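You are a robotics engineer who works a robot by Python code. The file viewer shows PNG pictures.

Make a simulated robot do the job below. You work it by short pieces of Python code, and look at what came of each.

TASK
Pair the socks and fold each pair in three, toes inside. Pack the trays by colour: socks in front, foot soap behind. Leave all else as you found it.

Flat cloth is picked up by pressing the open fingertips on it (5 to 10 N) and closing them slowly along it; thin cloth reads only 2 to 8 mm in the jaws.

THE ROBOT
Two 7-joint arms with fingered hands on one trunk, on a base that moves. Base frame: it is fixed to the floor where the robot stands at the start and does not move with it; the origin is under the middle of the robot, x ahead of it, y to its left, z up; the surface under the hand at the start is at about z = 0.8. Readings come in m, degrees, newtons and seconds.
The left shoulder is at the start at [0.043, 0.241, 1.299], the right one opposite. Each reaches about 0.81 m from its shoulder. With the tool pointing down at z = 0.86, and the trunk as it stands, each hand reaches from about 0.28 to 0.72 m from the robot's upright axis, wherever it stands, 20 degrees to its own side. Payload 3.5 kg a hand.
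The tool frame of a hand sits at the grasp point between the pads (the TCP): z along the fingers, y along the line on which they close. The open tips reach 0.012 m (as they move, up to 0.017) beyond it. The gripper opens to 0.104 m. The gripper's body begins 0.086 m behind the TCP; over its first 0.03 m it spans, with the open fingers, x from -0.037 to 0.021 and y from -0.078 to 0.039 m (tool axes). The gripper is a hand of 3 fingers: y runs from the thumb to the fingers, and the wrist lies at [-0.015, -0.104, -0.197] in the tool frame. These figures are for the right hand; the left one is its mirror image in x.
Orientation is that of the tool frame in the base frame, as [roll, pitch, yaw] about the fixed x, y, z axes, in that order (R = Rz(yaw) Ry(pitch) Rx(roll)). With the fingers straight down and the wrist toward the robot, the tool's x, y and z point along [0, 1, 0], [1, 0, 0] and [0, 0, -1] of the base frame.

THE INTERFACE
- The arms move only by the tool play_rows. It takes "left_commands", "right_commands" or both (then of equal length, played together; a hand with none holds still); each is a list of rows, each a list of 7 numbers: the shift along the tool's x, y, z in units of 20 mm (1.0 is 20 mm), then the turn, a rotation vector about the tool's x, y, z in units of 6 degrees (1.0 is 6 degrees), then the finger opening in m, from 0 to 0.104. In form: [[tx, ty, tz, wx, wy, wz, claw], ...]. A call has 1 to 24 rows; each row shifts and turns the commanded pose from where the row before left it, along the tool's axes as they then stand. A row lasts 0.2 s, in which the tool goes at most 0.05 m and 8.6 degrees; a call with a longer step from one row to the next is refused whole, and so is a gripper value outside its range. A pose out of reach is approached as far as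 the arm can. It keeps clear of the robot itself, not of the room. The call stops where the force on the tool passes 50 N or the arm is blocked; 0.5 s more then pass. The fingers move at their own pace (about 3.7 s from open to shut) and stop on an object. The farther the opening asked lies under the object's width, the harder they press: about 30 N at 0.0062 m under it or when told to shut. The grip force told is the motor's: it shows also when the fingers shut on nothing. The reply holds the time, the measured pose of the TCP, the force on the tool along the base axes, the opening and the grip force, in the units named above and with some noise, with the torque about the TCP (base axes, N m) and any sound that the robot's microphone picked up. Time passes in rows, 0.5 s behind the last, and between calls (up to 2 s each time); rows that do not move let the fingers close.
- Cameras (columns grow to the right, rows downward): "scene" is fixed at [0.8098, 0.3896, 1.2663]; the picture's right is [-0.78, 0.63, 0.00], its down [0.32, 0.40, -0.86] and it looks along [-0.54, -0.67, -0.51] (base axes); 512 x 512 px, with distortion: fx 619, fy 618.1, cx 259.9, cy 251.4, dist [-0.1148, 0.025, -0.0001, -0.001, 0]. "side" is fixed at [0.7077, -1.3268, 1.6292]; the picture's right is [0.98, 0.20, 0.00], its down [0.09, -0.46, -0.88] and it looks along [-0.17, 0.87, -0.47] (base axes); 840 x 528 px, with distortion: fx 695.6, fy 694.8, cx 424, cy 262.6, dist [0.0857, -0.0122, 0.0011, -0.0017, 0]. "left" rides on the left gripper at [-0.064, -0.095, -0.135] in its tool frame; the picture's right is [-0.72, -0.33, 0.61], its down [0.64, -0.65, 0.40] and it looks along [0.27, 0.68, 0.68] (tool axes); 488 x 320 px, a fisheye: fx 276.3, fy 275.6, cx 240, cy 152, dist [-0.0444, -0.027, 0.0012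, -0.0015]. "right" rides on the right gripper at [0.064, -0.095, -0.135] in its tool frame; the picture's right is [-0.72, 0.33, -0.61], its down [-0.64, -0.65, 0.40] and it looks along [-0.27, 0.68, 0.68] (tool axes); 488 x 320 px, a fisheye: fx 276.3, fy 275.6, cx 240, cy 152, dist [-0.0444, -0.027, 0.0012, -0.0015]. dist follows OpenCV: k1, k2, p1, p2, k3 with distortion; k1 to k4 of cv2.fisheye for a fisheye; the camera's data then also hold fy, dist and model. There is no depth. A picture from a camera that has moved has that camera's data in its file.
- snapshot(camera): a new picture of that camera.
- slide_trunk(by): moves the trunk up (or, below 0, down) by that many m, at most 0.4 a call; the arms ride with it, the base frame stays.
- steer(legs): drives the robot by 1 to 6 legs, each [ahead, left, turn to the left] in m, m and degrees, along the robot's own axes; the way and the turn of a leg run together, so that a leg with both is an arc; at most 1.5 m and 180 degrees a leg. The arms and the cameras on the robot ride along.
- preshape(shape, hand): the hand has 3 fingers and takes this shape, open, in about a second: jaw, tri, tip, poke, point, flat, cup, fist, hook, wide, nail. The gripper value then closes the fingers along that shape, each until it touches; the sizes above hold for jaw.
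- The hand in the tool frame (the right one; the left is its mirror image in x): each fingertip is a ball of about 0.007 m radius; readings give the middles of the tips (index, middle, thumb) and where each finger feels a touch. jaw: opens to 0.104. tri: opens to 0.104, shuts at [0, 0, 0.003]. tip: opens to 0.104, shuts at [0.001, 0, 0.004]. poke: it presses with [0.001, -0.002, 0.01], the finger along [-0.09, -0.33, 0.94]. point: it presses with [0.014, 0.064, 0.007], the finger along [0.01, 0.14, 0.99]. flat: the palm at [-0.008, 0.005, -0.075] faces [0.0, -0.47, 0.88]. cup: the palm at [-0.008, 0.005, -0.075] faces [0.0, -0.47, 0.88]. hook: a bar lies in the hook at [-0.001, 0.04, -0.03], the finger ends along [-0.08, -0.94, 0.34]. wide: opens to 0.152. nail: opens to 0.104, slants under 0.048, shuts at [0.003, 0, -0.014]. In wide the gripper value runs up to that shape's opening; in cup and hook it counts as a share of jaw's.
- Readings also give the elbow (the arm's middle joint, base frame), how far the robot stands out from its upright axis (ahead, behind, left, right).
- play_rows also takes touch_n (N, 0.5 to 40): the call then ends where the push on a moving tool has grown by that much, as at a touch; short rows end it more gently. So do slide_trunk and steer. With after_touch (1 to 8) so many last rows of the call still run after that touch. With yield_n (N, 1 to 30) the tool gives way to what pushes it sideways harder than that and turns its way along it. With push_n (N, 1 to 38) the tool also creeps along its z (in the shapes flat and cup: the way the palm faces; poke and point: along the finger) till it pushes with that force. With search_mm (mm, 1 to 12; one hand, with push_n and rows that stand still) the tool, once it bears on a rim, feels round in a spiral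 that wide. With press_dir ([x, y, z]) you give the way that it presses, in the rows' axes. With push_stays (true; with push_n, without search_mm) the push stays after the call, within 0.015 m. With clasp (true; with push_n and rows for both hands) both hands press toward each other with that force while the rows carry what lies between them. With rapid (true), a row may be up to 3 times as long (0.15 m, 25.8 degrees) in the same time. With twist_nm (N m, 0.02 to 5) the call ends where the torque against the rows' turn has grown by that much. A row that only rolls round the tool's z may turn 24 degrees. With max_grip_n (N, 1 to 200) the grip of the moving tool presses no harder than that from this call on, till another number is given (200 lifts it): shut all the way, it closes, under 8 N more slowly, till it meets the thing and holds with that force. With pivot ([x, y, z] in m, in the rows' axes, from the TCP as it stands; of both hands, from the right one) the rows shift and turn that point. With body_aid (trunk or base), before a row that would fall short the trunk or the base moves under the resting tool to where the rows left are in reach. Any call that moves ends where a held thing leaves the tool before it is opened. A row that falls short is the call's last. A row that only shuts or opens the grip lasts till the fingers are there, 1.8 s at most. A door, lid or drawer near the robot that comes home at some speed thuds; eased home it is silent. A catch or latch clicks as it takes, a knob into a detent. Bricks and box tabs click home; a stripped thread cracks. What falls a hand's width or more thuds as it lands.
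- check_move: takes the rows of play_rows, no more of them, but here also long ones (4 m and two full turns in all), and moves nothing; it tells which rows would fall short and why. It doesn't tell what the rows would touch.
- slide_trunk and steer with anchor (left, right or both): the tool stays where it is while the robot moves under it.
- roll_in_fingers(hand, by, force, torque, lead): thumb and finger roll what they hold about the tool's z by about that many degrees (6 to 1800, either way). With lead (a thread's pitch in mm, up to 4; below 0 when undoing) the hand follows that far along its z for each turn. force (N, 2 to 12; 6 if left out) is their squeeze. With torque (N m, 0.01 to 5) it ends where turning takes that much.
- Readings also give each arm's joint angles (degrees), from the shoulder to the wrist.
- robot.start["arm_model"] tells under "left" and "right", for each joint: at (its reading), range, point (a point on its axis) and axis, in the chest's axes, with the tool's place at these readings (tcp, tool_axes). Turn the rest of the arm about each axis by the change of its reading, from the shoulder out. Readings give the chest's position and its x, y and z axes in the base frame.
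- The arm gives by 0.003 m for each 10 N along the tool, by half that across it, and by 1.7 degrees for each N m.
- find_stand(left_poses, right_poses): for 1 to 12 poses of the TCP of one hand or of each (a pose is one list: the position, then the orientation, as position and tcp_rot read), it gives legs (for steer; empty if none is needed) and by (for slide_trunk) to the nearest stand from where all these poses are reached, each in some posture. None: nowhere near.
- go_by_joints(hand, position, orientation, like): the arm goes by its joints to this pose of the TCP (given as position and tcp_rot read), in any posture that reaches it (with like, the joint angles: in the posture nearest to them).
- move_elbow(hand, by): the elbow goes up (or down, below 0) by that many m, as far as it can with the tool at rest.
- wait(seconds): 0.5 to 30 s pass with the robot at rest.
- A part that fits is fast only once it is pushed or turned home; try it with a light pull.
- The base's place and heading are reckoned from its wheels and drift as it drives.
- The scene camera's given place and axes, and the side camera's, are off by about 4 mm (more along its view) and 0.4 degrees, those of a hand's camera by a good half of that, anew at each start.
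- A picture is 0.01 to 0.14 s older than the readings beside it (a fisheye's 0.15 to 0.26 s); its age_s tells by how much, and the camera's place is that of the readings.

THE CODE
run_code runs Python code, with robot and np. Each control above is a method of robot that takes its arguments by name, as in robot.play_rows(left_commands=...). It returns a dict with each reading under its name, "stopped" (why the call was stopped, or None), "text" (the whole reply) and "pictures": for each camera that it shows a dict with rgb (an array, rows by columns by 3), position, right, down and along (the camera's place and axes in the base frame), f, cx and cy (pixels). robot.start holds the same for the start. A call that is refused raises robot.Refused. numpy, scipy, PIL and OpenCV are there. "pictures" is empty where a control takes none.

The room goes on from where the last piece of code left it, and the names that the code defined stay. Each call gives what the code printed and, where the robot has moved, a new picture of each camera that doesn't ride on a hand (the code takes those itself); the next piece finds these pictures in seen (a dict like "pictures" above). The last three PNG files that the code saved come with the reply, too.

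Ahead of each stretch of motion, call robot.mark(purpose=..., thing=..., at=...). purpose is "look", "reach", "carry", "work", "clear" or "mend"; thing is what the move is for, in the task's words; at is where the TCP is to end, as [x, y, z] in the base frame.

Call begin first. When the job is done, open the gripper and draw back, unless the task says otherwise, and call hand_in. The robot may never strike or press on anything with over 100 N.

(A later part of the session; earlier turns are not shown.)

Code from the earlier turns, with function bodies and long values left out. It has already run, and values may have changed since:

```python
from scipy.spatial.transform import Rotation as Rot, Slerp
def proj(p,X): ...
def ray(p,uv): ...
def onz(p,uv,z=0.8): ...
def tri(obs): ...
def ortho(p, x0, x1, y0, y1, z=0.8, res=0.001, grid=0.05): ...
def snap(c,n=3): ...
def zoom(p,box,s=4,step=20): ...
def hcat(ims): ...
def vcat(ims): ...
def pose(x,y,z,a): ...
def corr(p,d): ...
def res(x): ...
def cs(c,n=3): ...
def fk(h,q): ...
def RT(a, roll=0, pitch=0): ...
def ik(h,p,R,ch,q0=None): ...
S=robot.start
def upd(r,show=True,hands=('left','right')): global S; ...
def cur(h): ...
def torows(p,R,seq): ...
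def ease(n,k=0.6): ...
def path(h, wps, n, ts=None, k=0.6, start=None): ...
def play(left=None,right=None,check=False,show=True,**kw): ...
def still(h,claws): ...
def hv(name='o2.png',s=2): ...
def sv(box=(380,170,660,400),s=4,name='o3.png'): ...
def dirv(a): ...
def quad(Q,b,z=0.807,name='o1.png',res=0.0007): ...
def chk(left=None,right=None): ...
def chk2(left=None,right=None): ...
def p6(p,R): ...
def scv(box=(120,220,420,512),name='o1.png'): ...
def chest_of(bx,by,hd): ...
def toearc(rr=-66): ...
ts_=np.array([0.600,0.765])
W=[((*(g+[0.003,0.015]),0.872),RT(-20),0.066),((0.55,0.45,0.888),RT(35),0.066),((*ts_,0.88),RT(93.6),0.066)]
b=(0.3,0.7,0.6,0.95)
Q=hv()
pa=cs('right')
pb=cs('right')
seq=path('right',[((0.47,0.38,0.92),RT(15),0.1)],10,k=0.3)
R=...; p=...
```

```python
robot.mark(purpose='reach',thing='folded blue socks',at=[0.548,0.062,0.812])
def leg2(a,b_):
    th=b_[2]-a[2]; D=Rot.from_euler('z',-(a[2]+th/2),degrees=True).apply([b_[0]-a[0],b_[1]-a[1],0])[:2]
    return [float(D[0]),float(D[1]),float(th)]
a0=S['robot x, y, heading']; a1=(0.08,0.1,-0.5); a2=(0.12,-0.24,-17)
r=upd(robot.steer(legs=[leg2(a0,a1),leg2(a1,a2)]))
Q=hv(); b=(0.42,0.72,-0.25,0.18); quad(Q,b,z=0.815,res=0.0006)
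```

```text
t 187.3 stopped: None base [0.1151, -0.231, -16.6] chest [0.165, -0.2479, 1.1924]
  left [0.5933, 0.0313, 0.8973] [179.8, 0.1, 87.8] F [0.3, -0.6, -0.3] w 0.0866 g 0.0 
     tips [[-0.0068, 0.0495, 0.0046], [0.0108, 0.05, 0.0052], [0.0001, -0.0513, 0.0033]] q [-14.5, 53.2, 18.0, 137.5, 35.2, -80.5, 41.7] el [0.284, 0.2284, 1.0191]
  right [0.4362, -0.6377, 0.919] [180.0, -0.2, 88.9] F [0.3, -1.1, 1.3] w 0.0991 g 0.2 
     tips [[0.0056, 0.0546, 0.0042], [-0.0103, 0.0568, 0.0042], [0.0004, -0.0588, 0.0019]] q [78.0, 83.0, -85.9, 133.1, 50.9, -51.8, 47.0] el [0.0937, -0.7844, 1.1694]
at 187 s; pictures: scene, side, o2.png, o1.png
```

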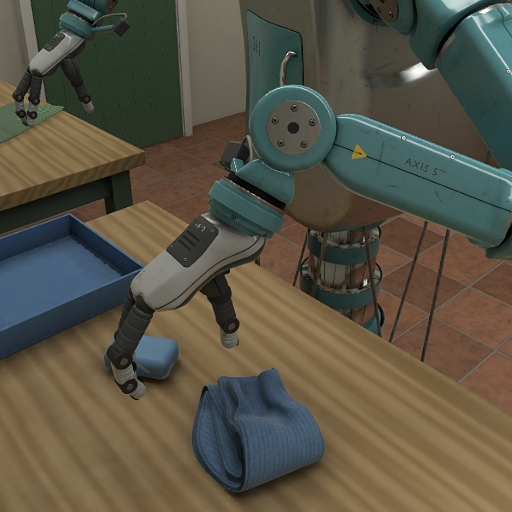

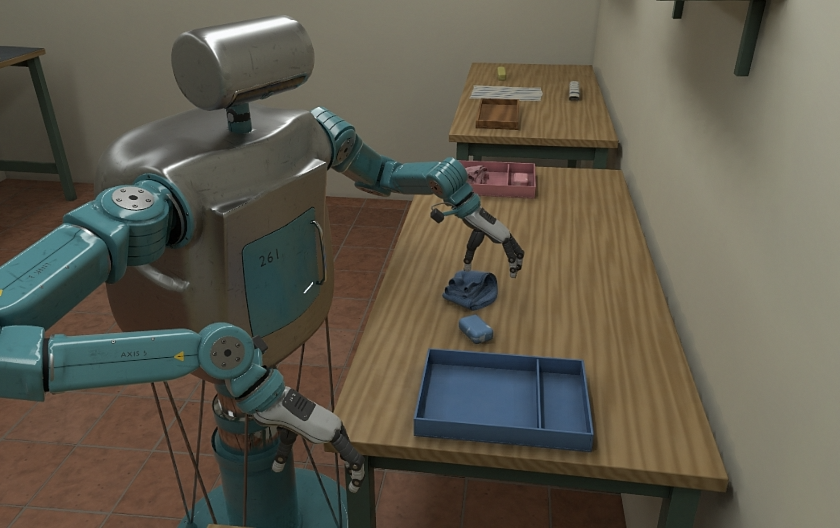

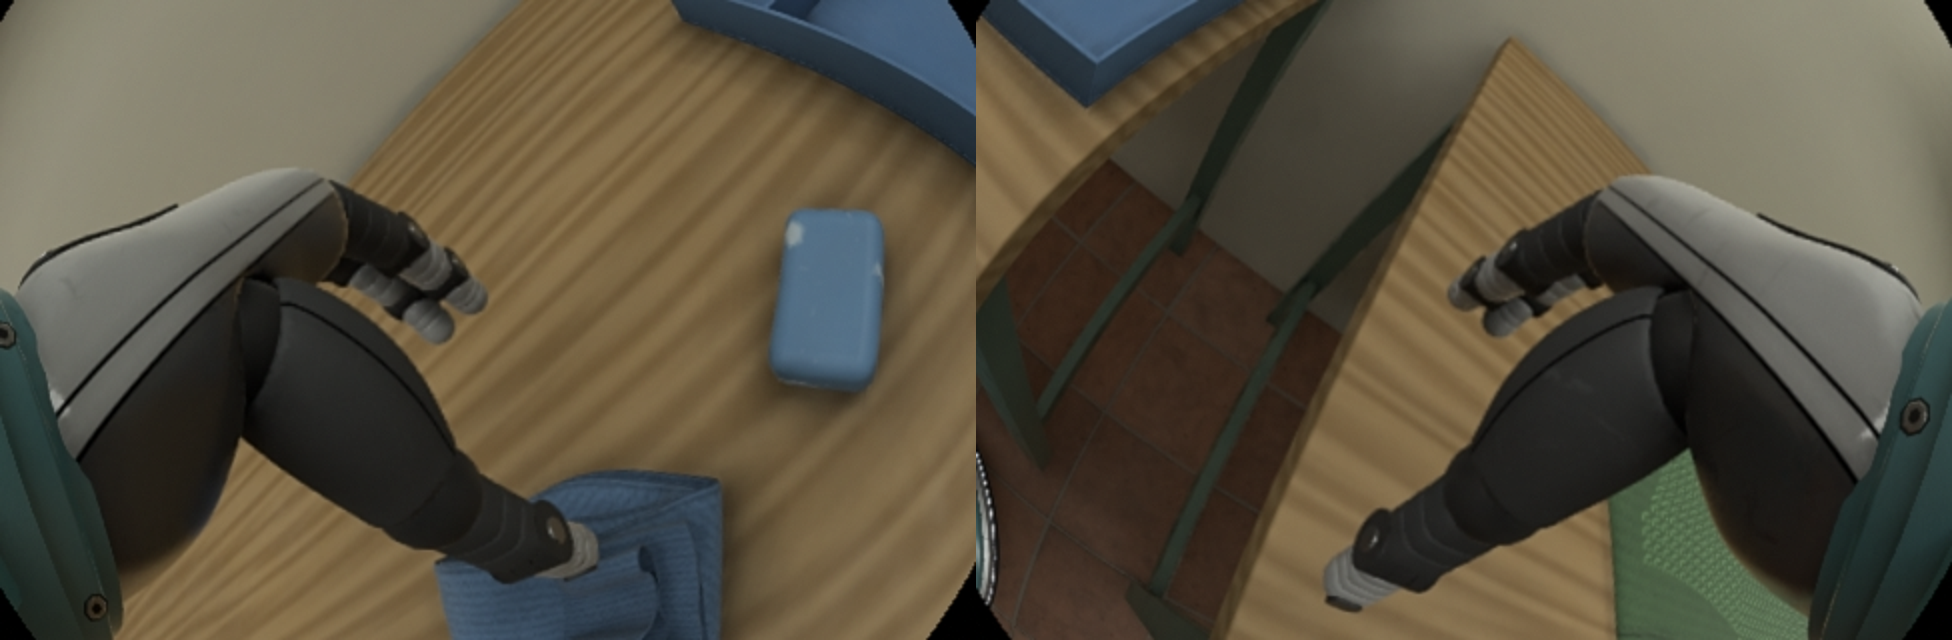

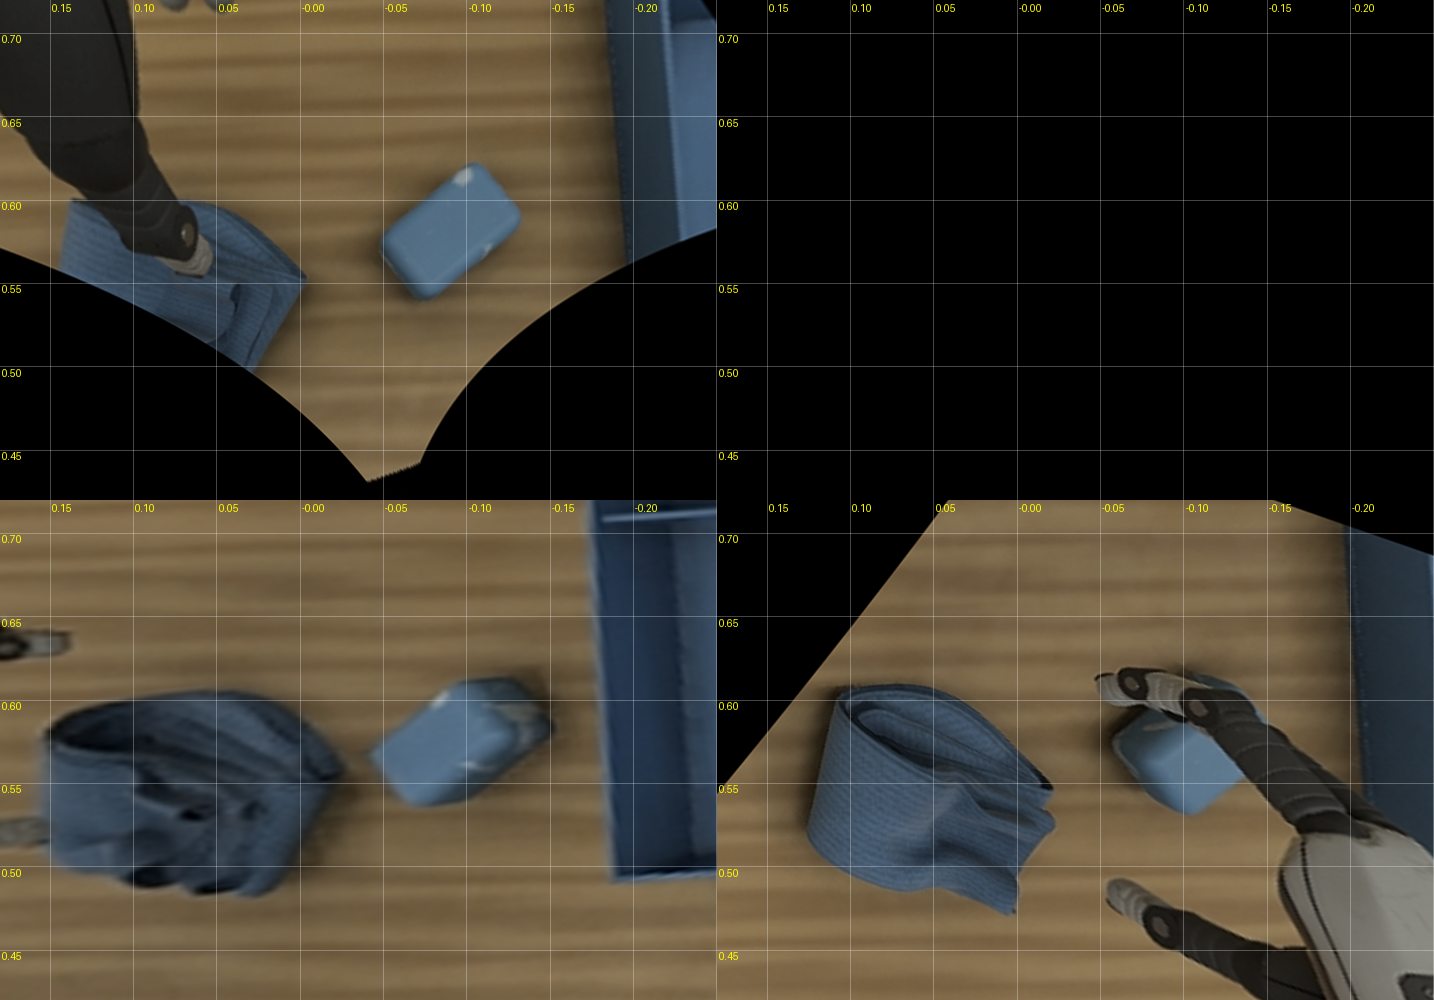

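```python
PL=Q['left']; PRb=Q['right']
g=np.array([0.551,0.079])
seq=path('left',[((*g,0.868),RT(-18),0.104),((*g,0.818),RT(-18),0.104)],9,[0.58,1]); chk2(left=seq)
r=play(left=seq)
r=play(left=still('left',[0.104]*4),push_n=4)
scv(name='o1.png')
r=play(left=still('left',[0.094,0.084,0.074,0.064,0.054,0.044,0.034,0.024]),push_n=3,max_grip_n=8)
Q=hv(); sc=scv(name='o3.png')
```

```text
3.9 every row is in reach
t 189.5 stopped: None base [0.1151, -0.2315, -16.6] chest [0.1651, -0.248, 1.1924]
  left [0.5501, 0.0786, 0.817] [179.9, 0.3, 71.8] F [0.3, 0.1, 0.1] w 0.0989 g 0.0 
     tips [[-0.0057, 0.0586, 0.0034], [0.0113, 0.0594, 0.004], [-0.0002, -0.059, 0.002]] q [-35.7, 42.9, 29.6, 128.2, 46.1, -55.7, 7.5] el [0.193, 0.219, 1.0173]
   {"left joints allow a turn about the tool's z of": [210.0, -120.0]}
t 190.6 stopped: None base [0.1151, -0.2315, -16.6] chest [0.1651, -0.248, 1.1924]
  left [0.5513, 0.0786, 0.8105] [179.8, 0.2, 71.8] F [-0.5, 0.5, 0.3] w 0.0989 g 0.0 
     tips [[-0.0057, 0.0586, 0.0034], [0.0113, 0.0594, 0.004], [-0.0002, -0.059, 0.002]] q [-35.4, 42.6, 28.7, 127.4, 45.4, -54.9, 7.1] el [0.1933, 0.2181, 1.0175]
   {'left_mean force': [-0.1, 0.08, 0.01], 'left_touch': [None, [0.0084, 0.0621, 0.0125], None], 'right_mean force': [-0.08, 0.21, -0.06], "left joints allow a turn about the tool's z of": [210.0, -120.0]}
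t 193.2 stopped: None base [0.1151, -0.2315, -16.6] chest [0.1651, -0.248, 1.1924]
  left [0.5489, 0.0791, 0.8116] [179.9, 0.3, 71.8] F [0.1, 0.4, 0.8] w 0.0498 g 8.1 
     tips [[-0.0058, 0.0324, 0.0039], [0.0113, 0.0355, 0.0024], [0.0, -0.0254, 0.0022]] q [-35.6, 42.6, 28.8, 127.4, 45.5, -54.9, 7.1] el [0.1916, 0.2193, 1.0173]
   {'left_mean force': [-0.72, 0.38, 3.21], 'left_touch': [[-0.0094, 0.0336, 0.012], None, None], 'right_mean force': [-0.1, 0.08, -0.17], "left joints allow a turn about the tool's z of": [210.0, -120.0]}
at 195 s; pictures: scene, side, o1.png, o2.png, o3.png
```

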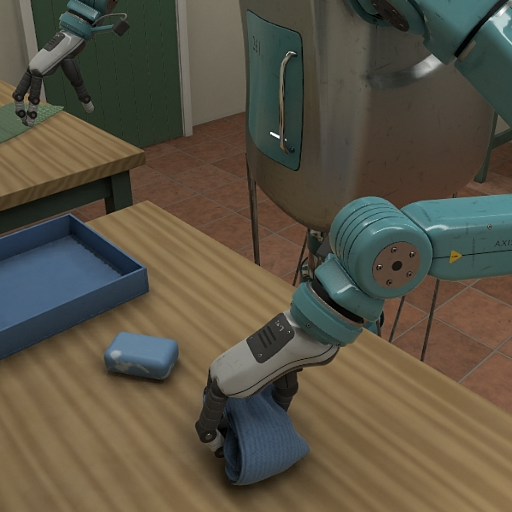

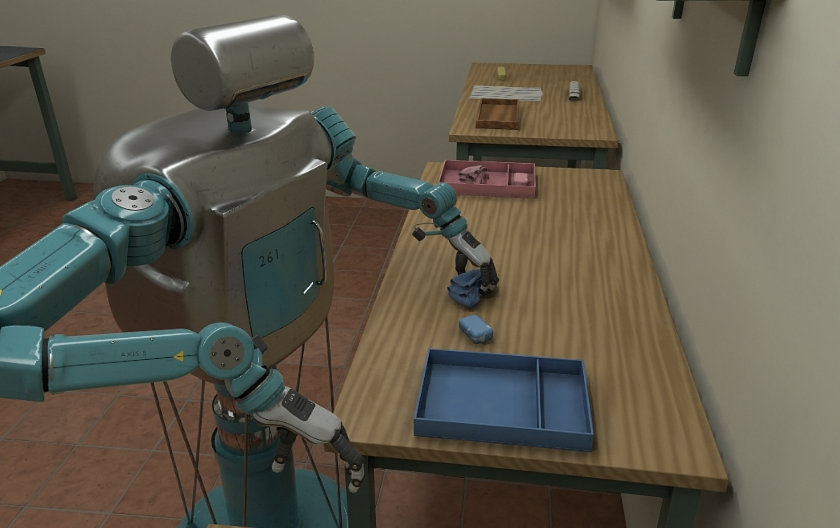

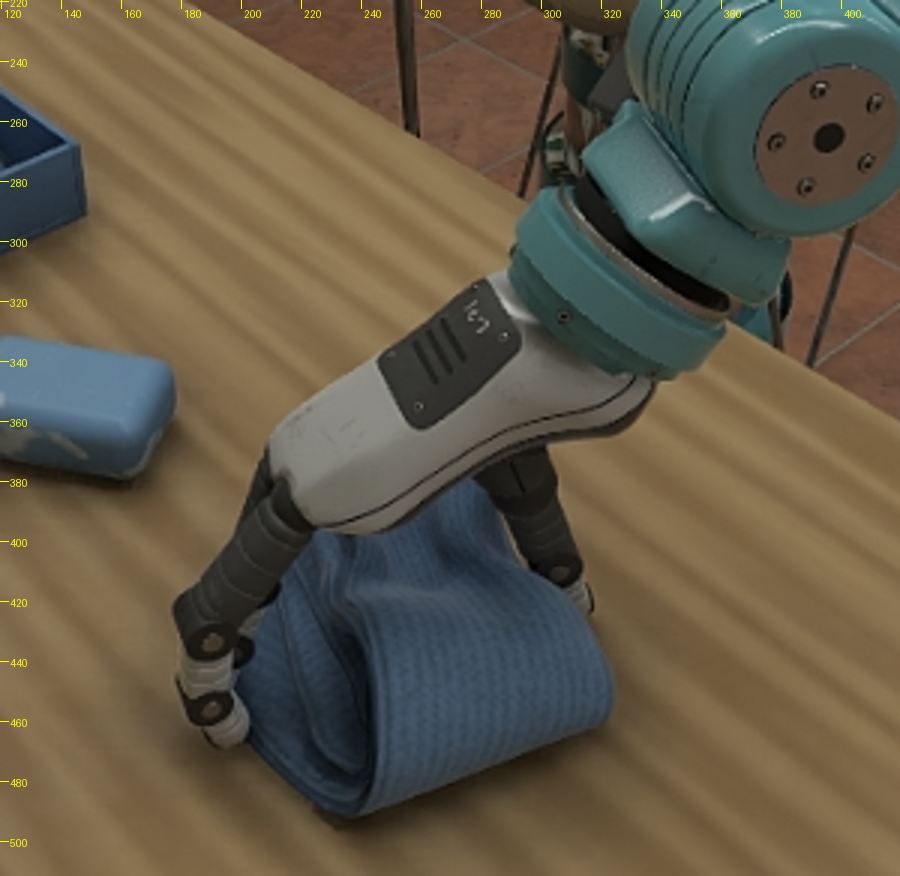

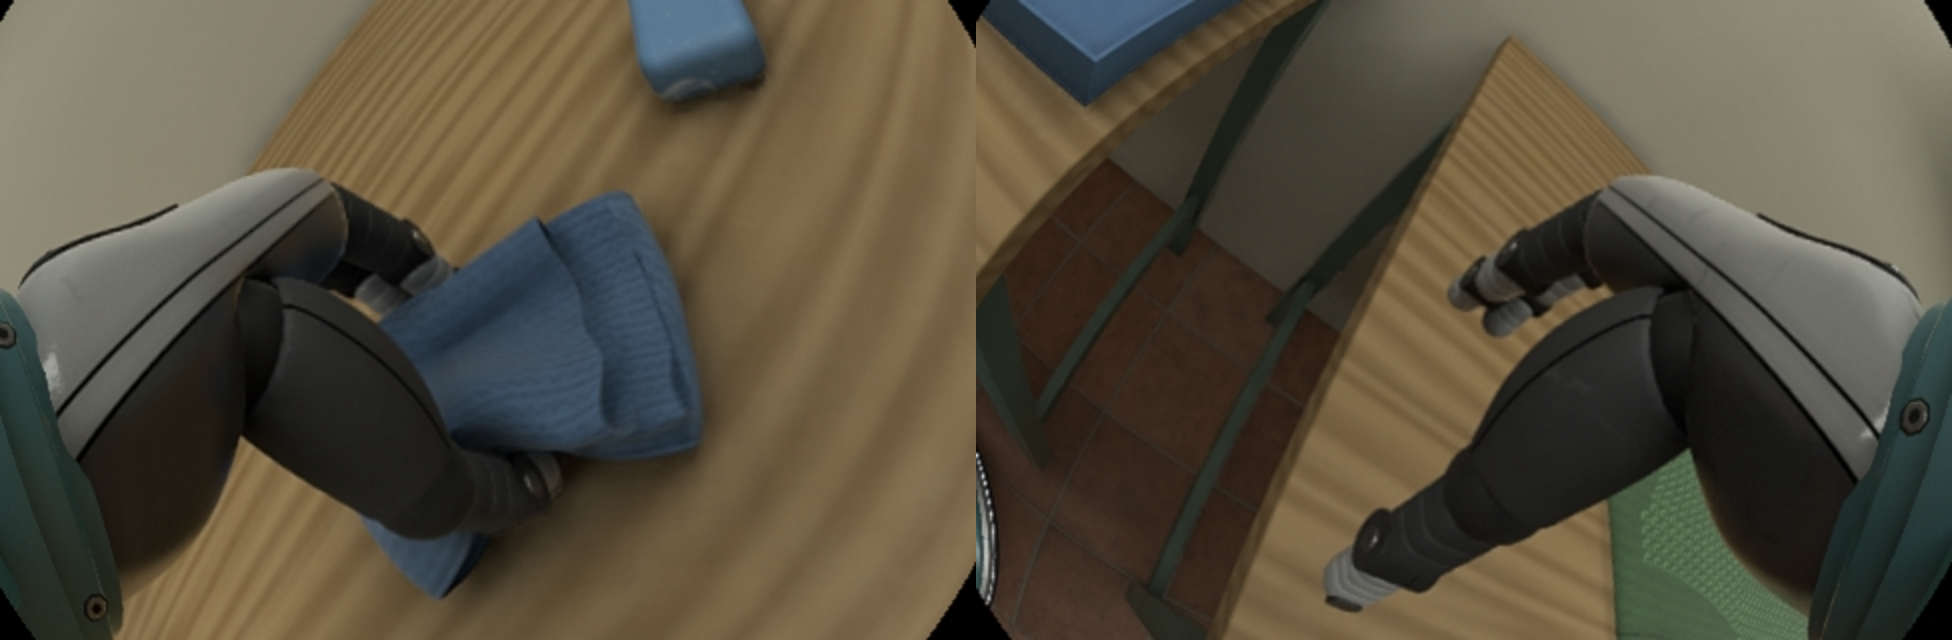

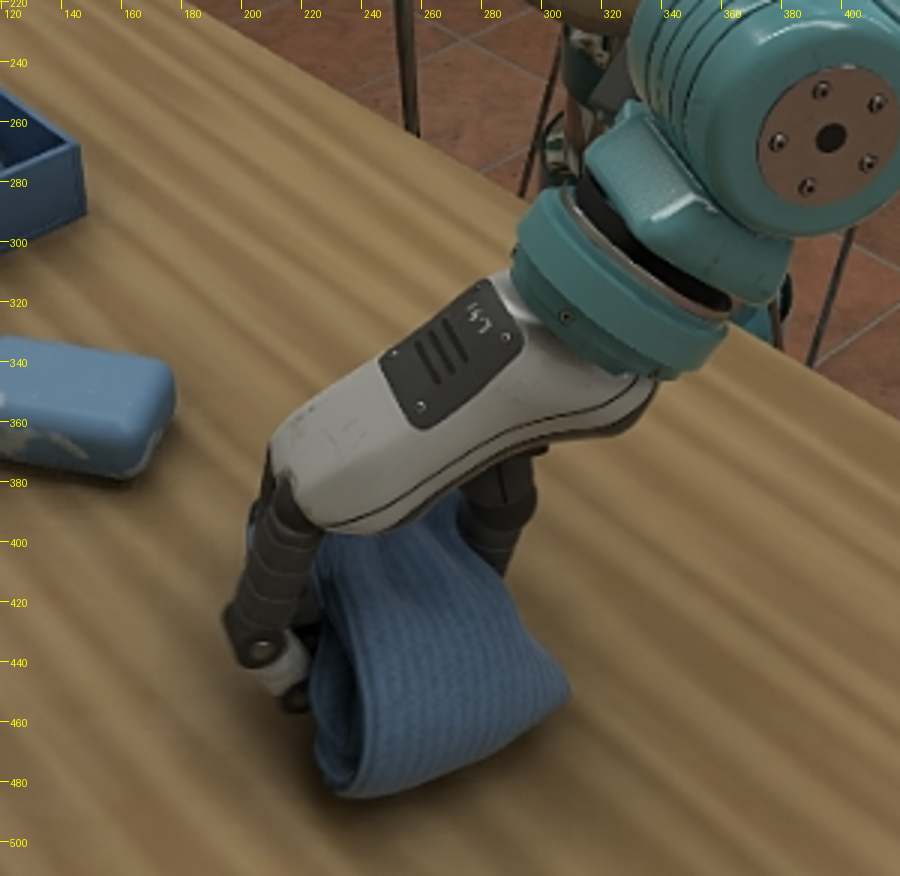

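```python
tb=np.array([0.612,-0.306])
robot.mark(purpose='carry',thing='folded blue socks',at=[*tb,0.82])
r=play(left=path('left',[((0.551,0.07,0.875),RT(-16),0.024)],7,k=0.7))
Q=hv(); sc=scv(name='o3.png')
W=[((0.57,-0.05,0.897),RT(-8),0.024),((*tb,0.89),RT(5),0.024)]
chk2(left=path('left',W,15)+[((*tb,0.82),RT(5),0.024)])
```

```text
t 196.5 stopped: None base [0.1151, -0.2315, -16.6] chest [0.1652, -0.248, 1.1924]
  left [0.5512, 0.0697, 0.8764] [-179.9, 0.0, 74.0] F [0.0, 0.1, -1.2] w 0.0203 g 0.8 
     tips [[-0.0057, 0.021, 0.0036], [0.0117, 0.0201, 0.0044], [0.0002, -0.0148, 0.0031]] q [-34.9, 46.0, 36.8, 136.3, 48.8, -66.5, 15.1] el [0.2057, 0.2314, 1.0303]
   {"left joints allow a turn about the tool's z of": [220.0, -60.0]}
1.9 every row is in reach
at 197 s; pictures: scene, side, o2.png, o3.png
```

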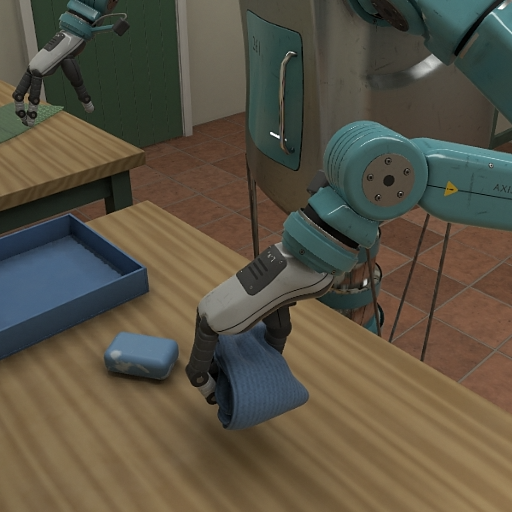

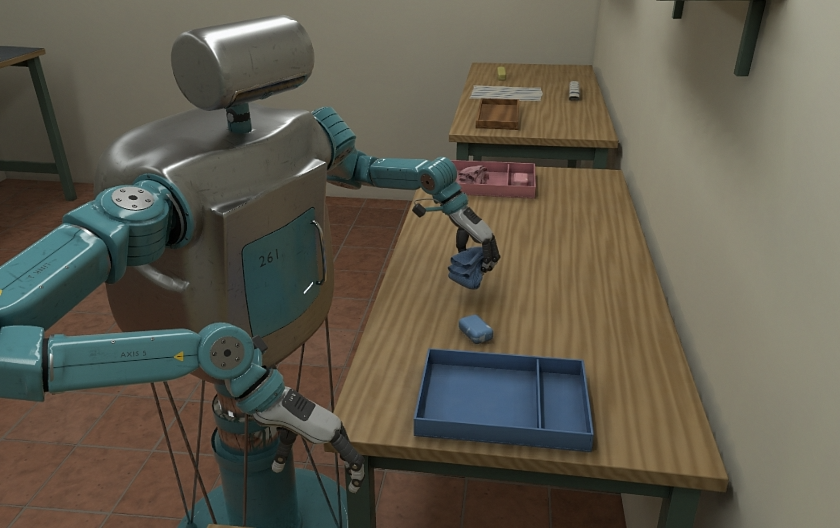

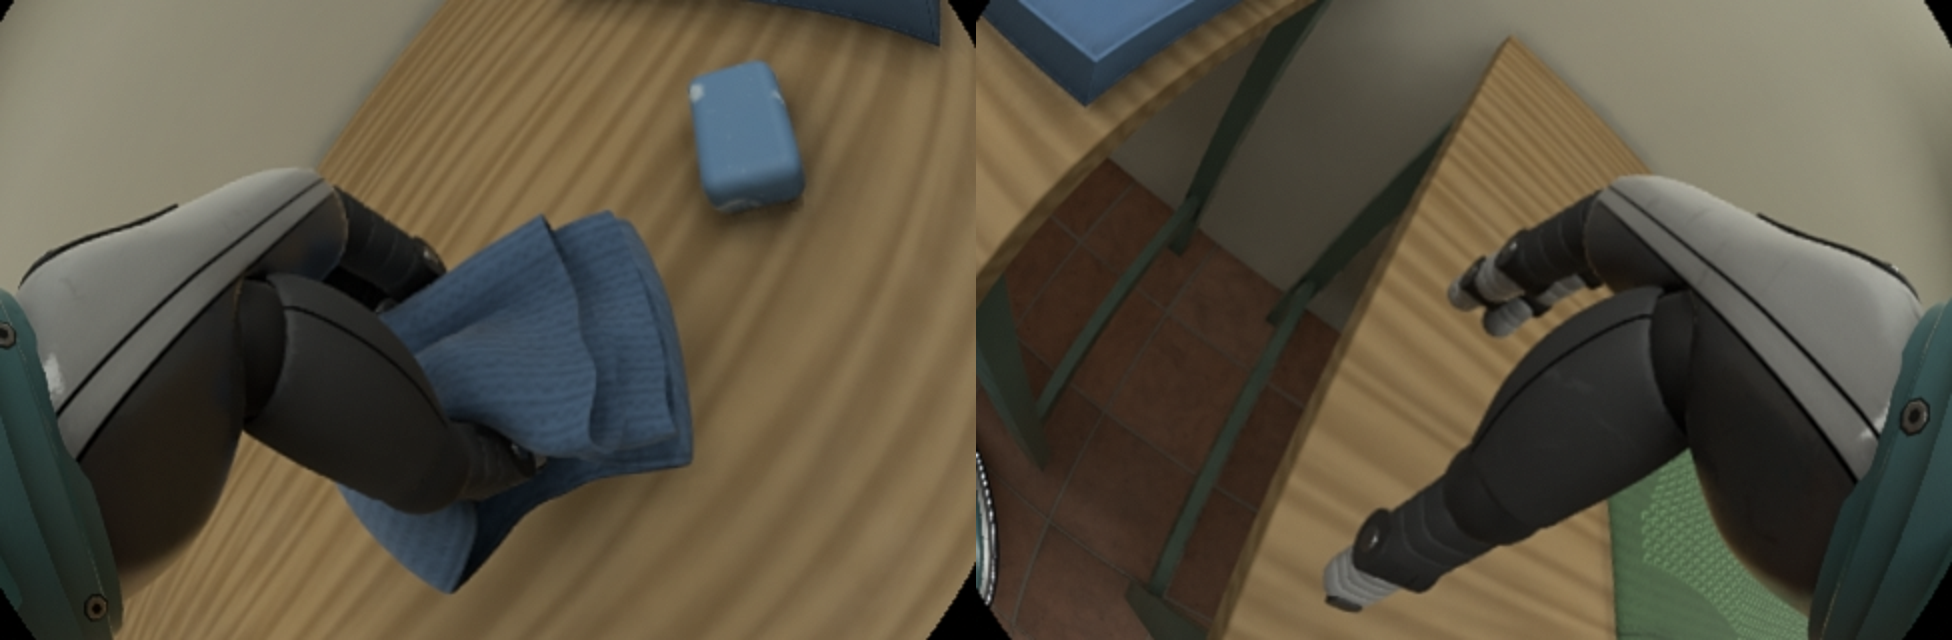

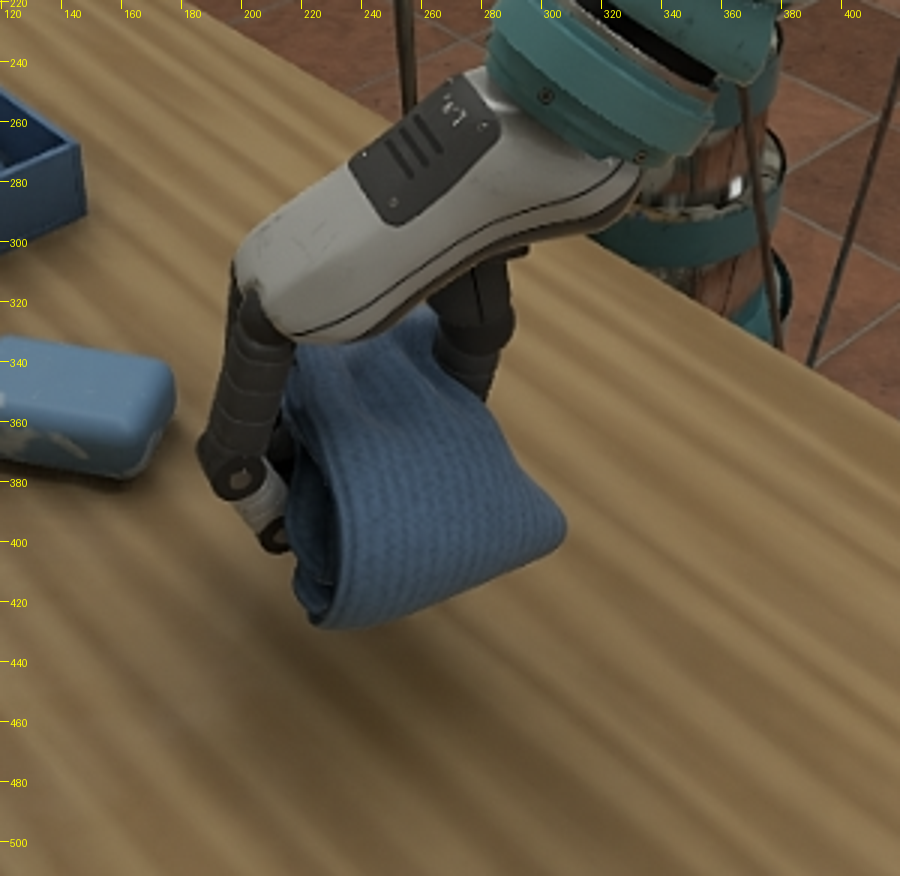

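```python
W=[((0.57,-0.05,0.899),RT(-8),0.02),((*tb,0.893),RT(5),0.02)]
seq=[(p,R,0.02) for p,R,c in path('left',W,16,k=0.8)]
r=play(left=seq)
Q=hv(); ps=sv((390,260,620,470),5)
b=(0.45,0.85,-0.46,-0.16)
ortho(Q['left'],*b,z=0.84,res=0.0005).save('o1.png')
```

```text
t 200.4 stopped: None base [0.1151, -0.2315, -16.6] chest [0.1652, -0.2479, 1.1922]
  left [0.6119, -0.3088, 0.8919] [179.9, -0.3, 95.1] F [-0.2, -1.1, -0.3] w 0.0207 g 0.0 
     tips [[-0.0062, 0.0178, 0.004], [0.0108, 0.0172, 0.0041], [-0.0005, -0.0181, 0.0033]] q [42.4, 5.1, -46.5, 106.9, -6.2, -112.1, 61.8] el [0.4358, -0.0682, 0.9523]
   {"left joints allow a turn about the tool's z of": [240.0, -20.0]}
at 201 s; pictures: scene, side, o2.png, o3.png, o1.png
```

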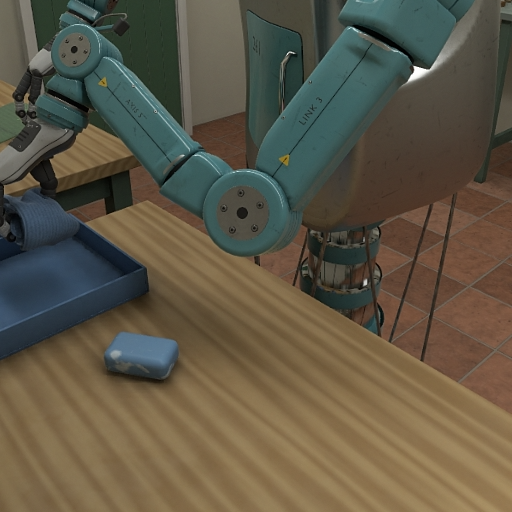

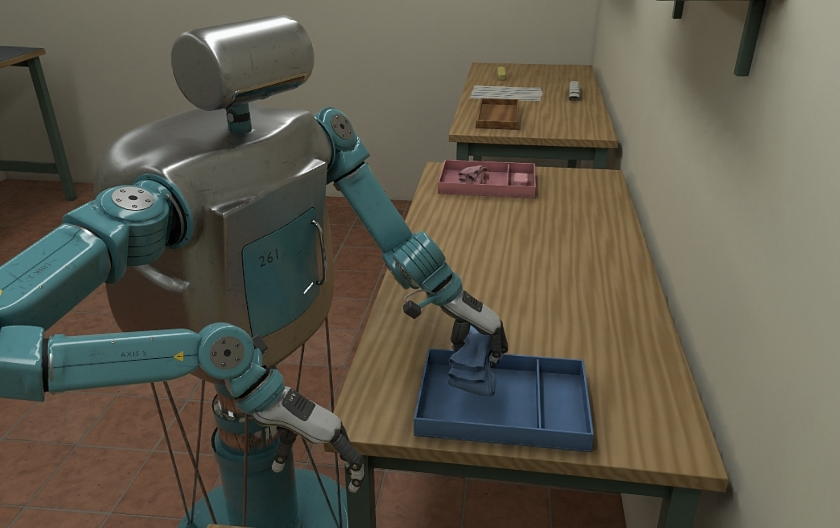

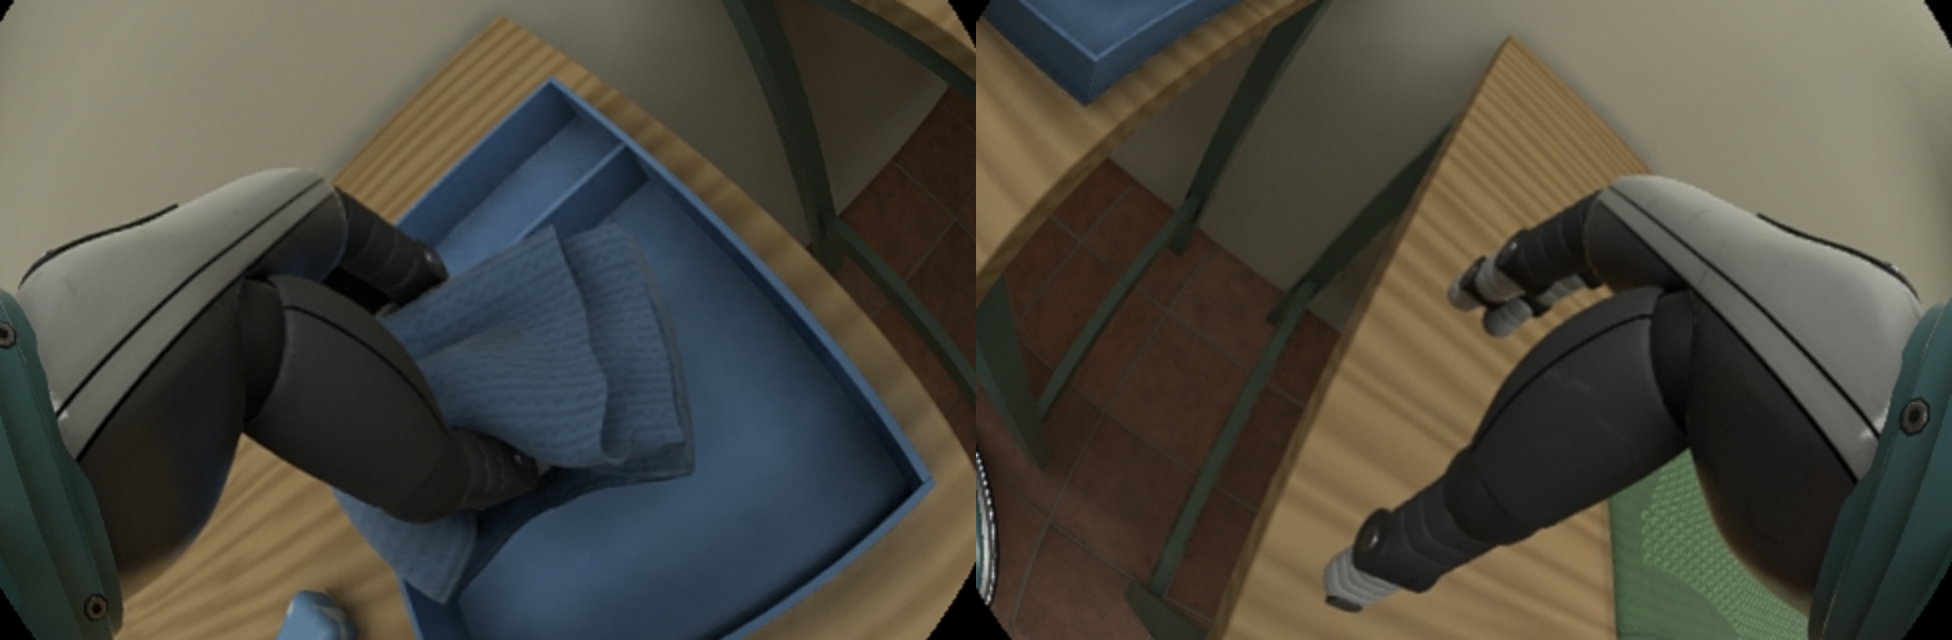

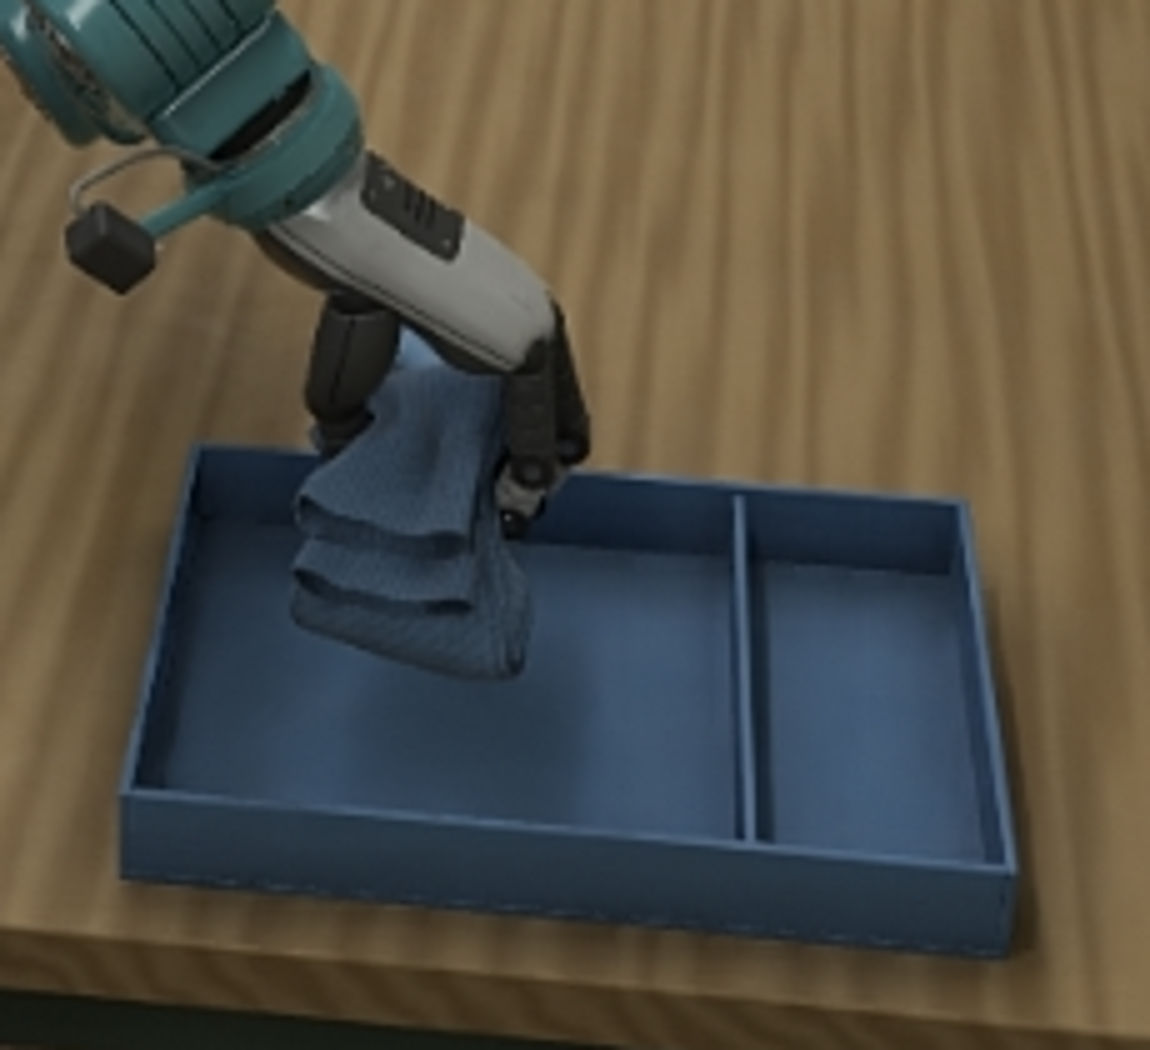

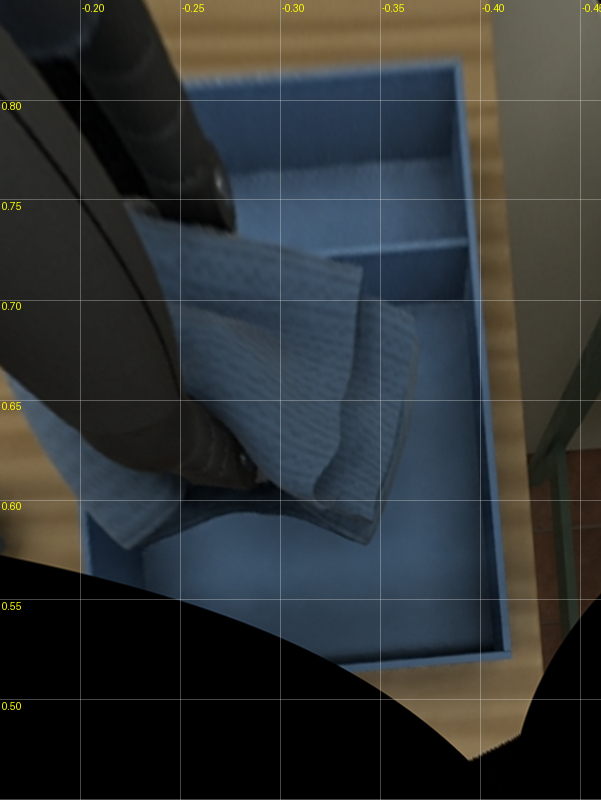

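```python
tb=np.array([0.618,-0.303])
r=play(left=path('left',[((*tb,0.821),RT(5),0.02)],7))
robot.mark(purpose='clear',thing='folded blue socks',at=[*tb,0.89])
r=play(left=still('left',[0.05,0.104]),max_grip_n=15)
sv((390,260,620,470),5,name='o1.png')
r=play(left=path('left',[((0.617,-0.298,0.89),RT(3),0.104)],4,k=0.3),show=False)
pa=cs('left')
robot.mark(purpose='reach',thing='blue foot soap',at=[0.578,-0.086,0.817])
seq=path('left',[((0.578,-0.086,0.872),RT(-52),0.096)],10,k=0.4); chk2(left=seq)
r=play(left=seq)
pb=cs('left'); ps=sv((400,320,610,460),6)
hcat([zoom(p_,(0,0,488,320),2,0) for p_ in (pa,pb)]).save('o2.png')
b=(0.5,0.65,-0.16,-0.01); sc=cs('scene')
hcat([ortho(p_,*b,z=0.826,res=0.0003,grid=0.02) for p_ in (pb,PL)]+[zoom(sc,(0,200,160,380),4,0)]).save('o1.png')
```

```text
t 202.4 stopped: None base [0.1151, -0.2315, -16.6] chest [0.1652, -0.2481, 1.1922]
  left [0.6183, -0.3037, 0.8193] [180.0, 0.3, 94.9] F [0.2, 0.2, 0.0] w 0.0207 g 0.1 
     tips [[-0.0062, 0.0178, 0.004], [0.0108, 0.0172, 0.0041], [-0.0005, -0.0181, 0.0033]] q [36.0, 7.8, -47.6, 100.8, -8.5, -99.6, 65.0] el [0.4116, -0.0458, 0.9336]
   {"left joints allow a turn about the tool's z of": [190.0, -40.0]}
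t 204.8 stopped: None base [0.1151, -0.2315, -16.6] chest [0.1652, -0.248, 1.1922]
  left [0.6182, -0.3036, 0.8192] [-179.9, 0.4, 94.9] F [0.0, 1.1, -0.7] w 0.0958 g 0.0 
     tips [[-0.0061, 0.0583, 0.0034], [0.0102, 0.0587, 0.004], [0.0001, -0.0602, 0.0005]] q [36.0, 7.8, -47.6, 100.9, -8.5, -99.5, 65.0] el [0.4116, -0.0458, 0.9336]
   {'left_mean force': [0.1, -0.11, -0.1], 'right_mean force': [0.2, -0.04, 0.0], "left joints allow a turn about the tool's z of": [190.0, -40.0]}
6.6 every row is in reach
t 209.9 stopped: None base [0.1151, -0.2315, -16.6] chest [0.1651, -0.248, 1.1927]
  left [0.5794, -0.0832, 0.8743] [-179.7, -0.1, 37.5] F [0.0, -0.7, -0.3] w 0.0935 g 0.0 
     tips [[-0.0045, 0.0509, 0.0043], [0.0112, 0.0566, 0.0043], [0.0004, -0.0557, 0.0029]] q [8.4, 65.3, -14.1, 129.6, 58.7, -59.3, 6.3] el [0.3584, 0.2282, 1.0567]
   {"left joints allow a turn about the tool's z of": [200.0, -70.0]}
at 210 s; pictures: scene, side, o3.png, o2.png, o1.png
```

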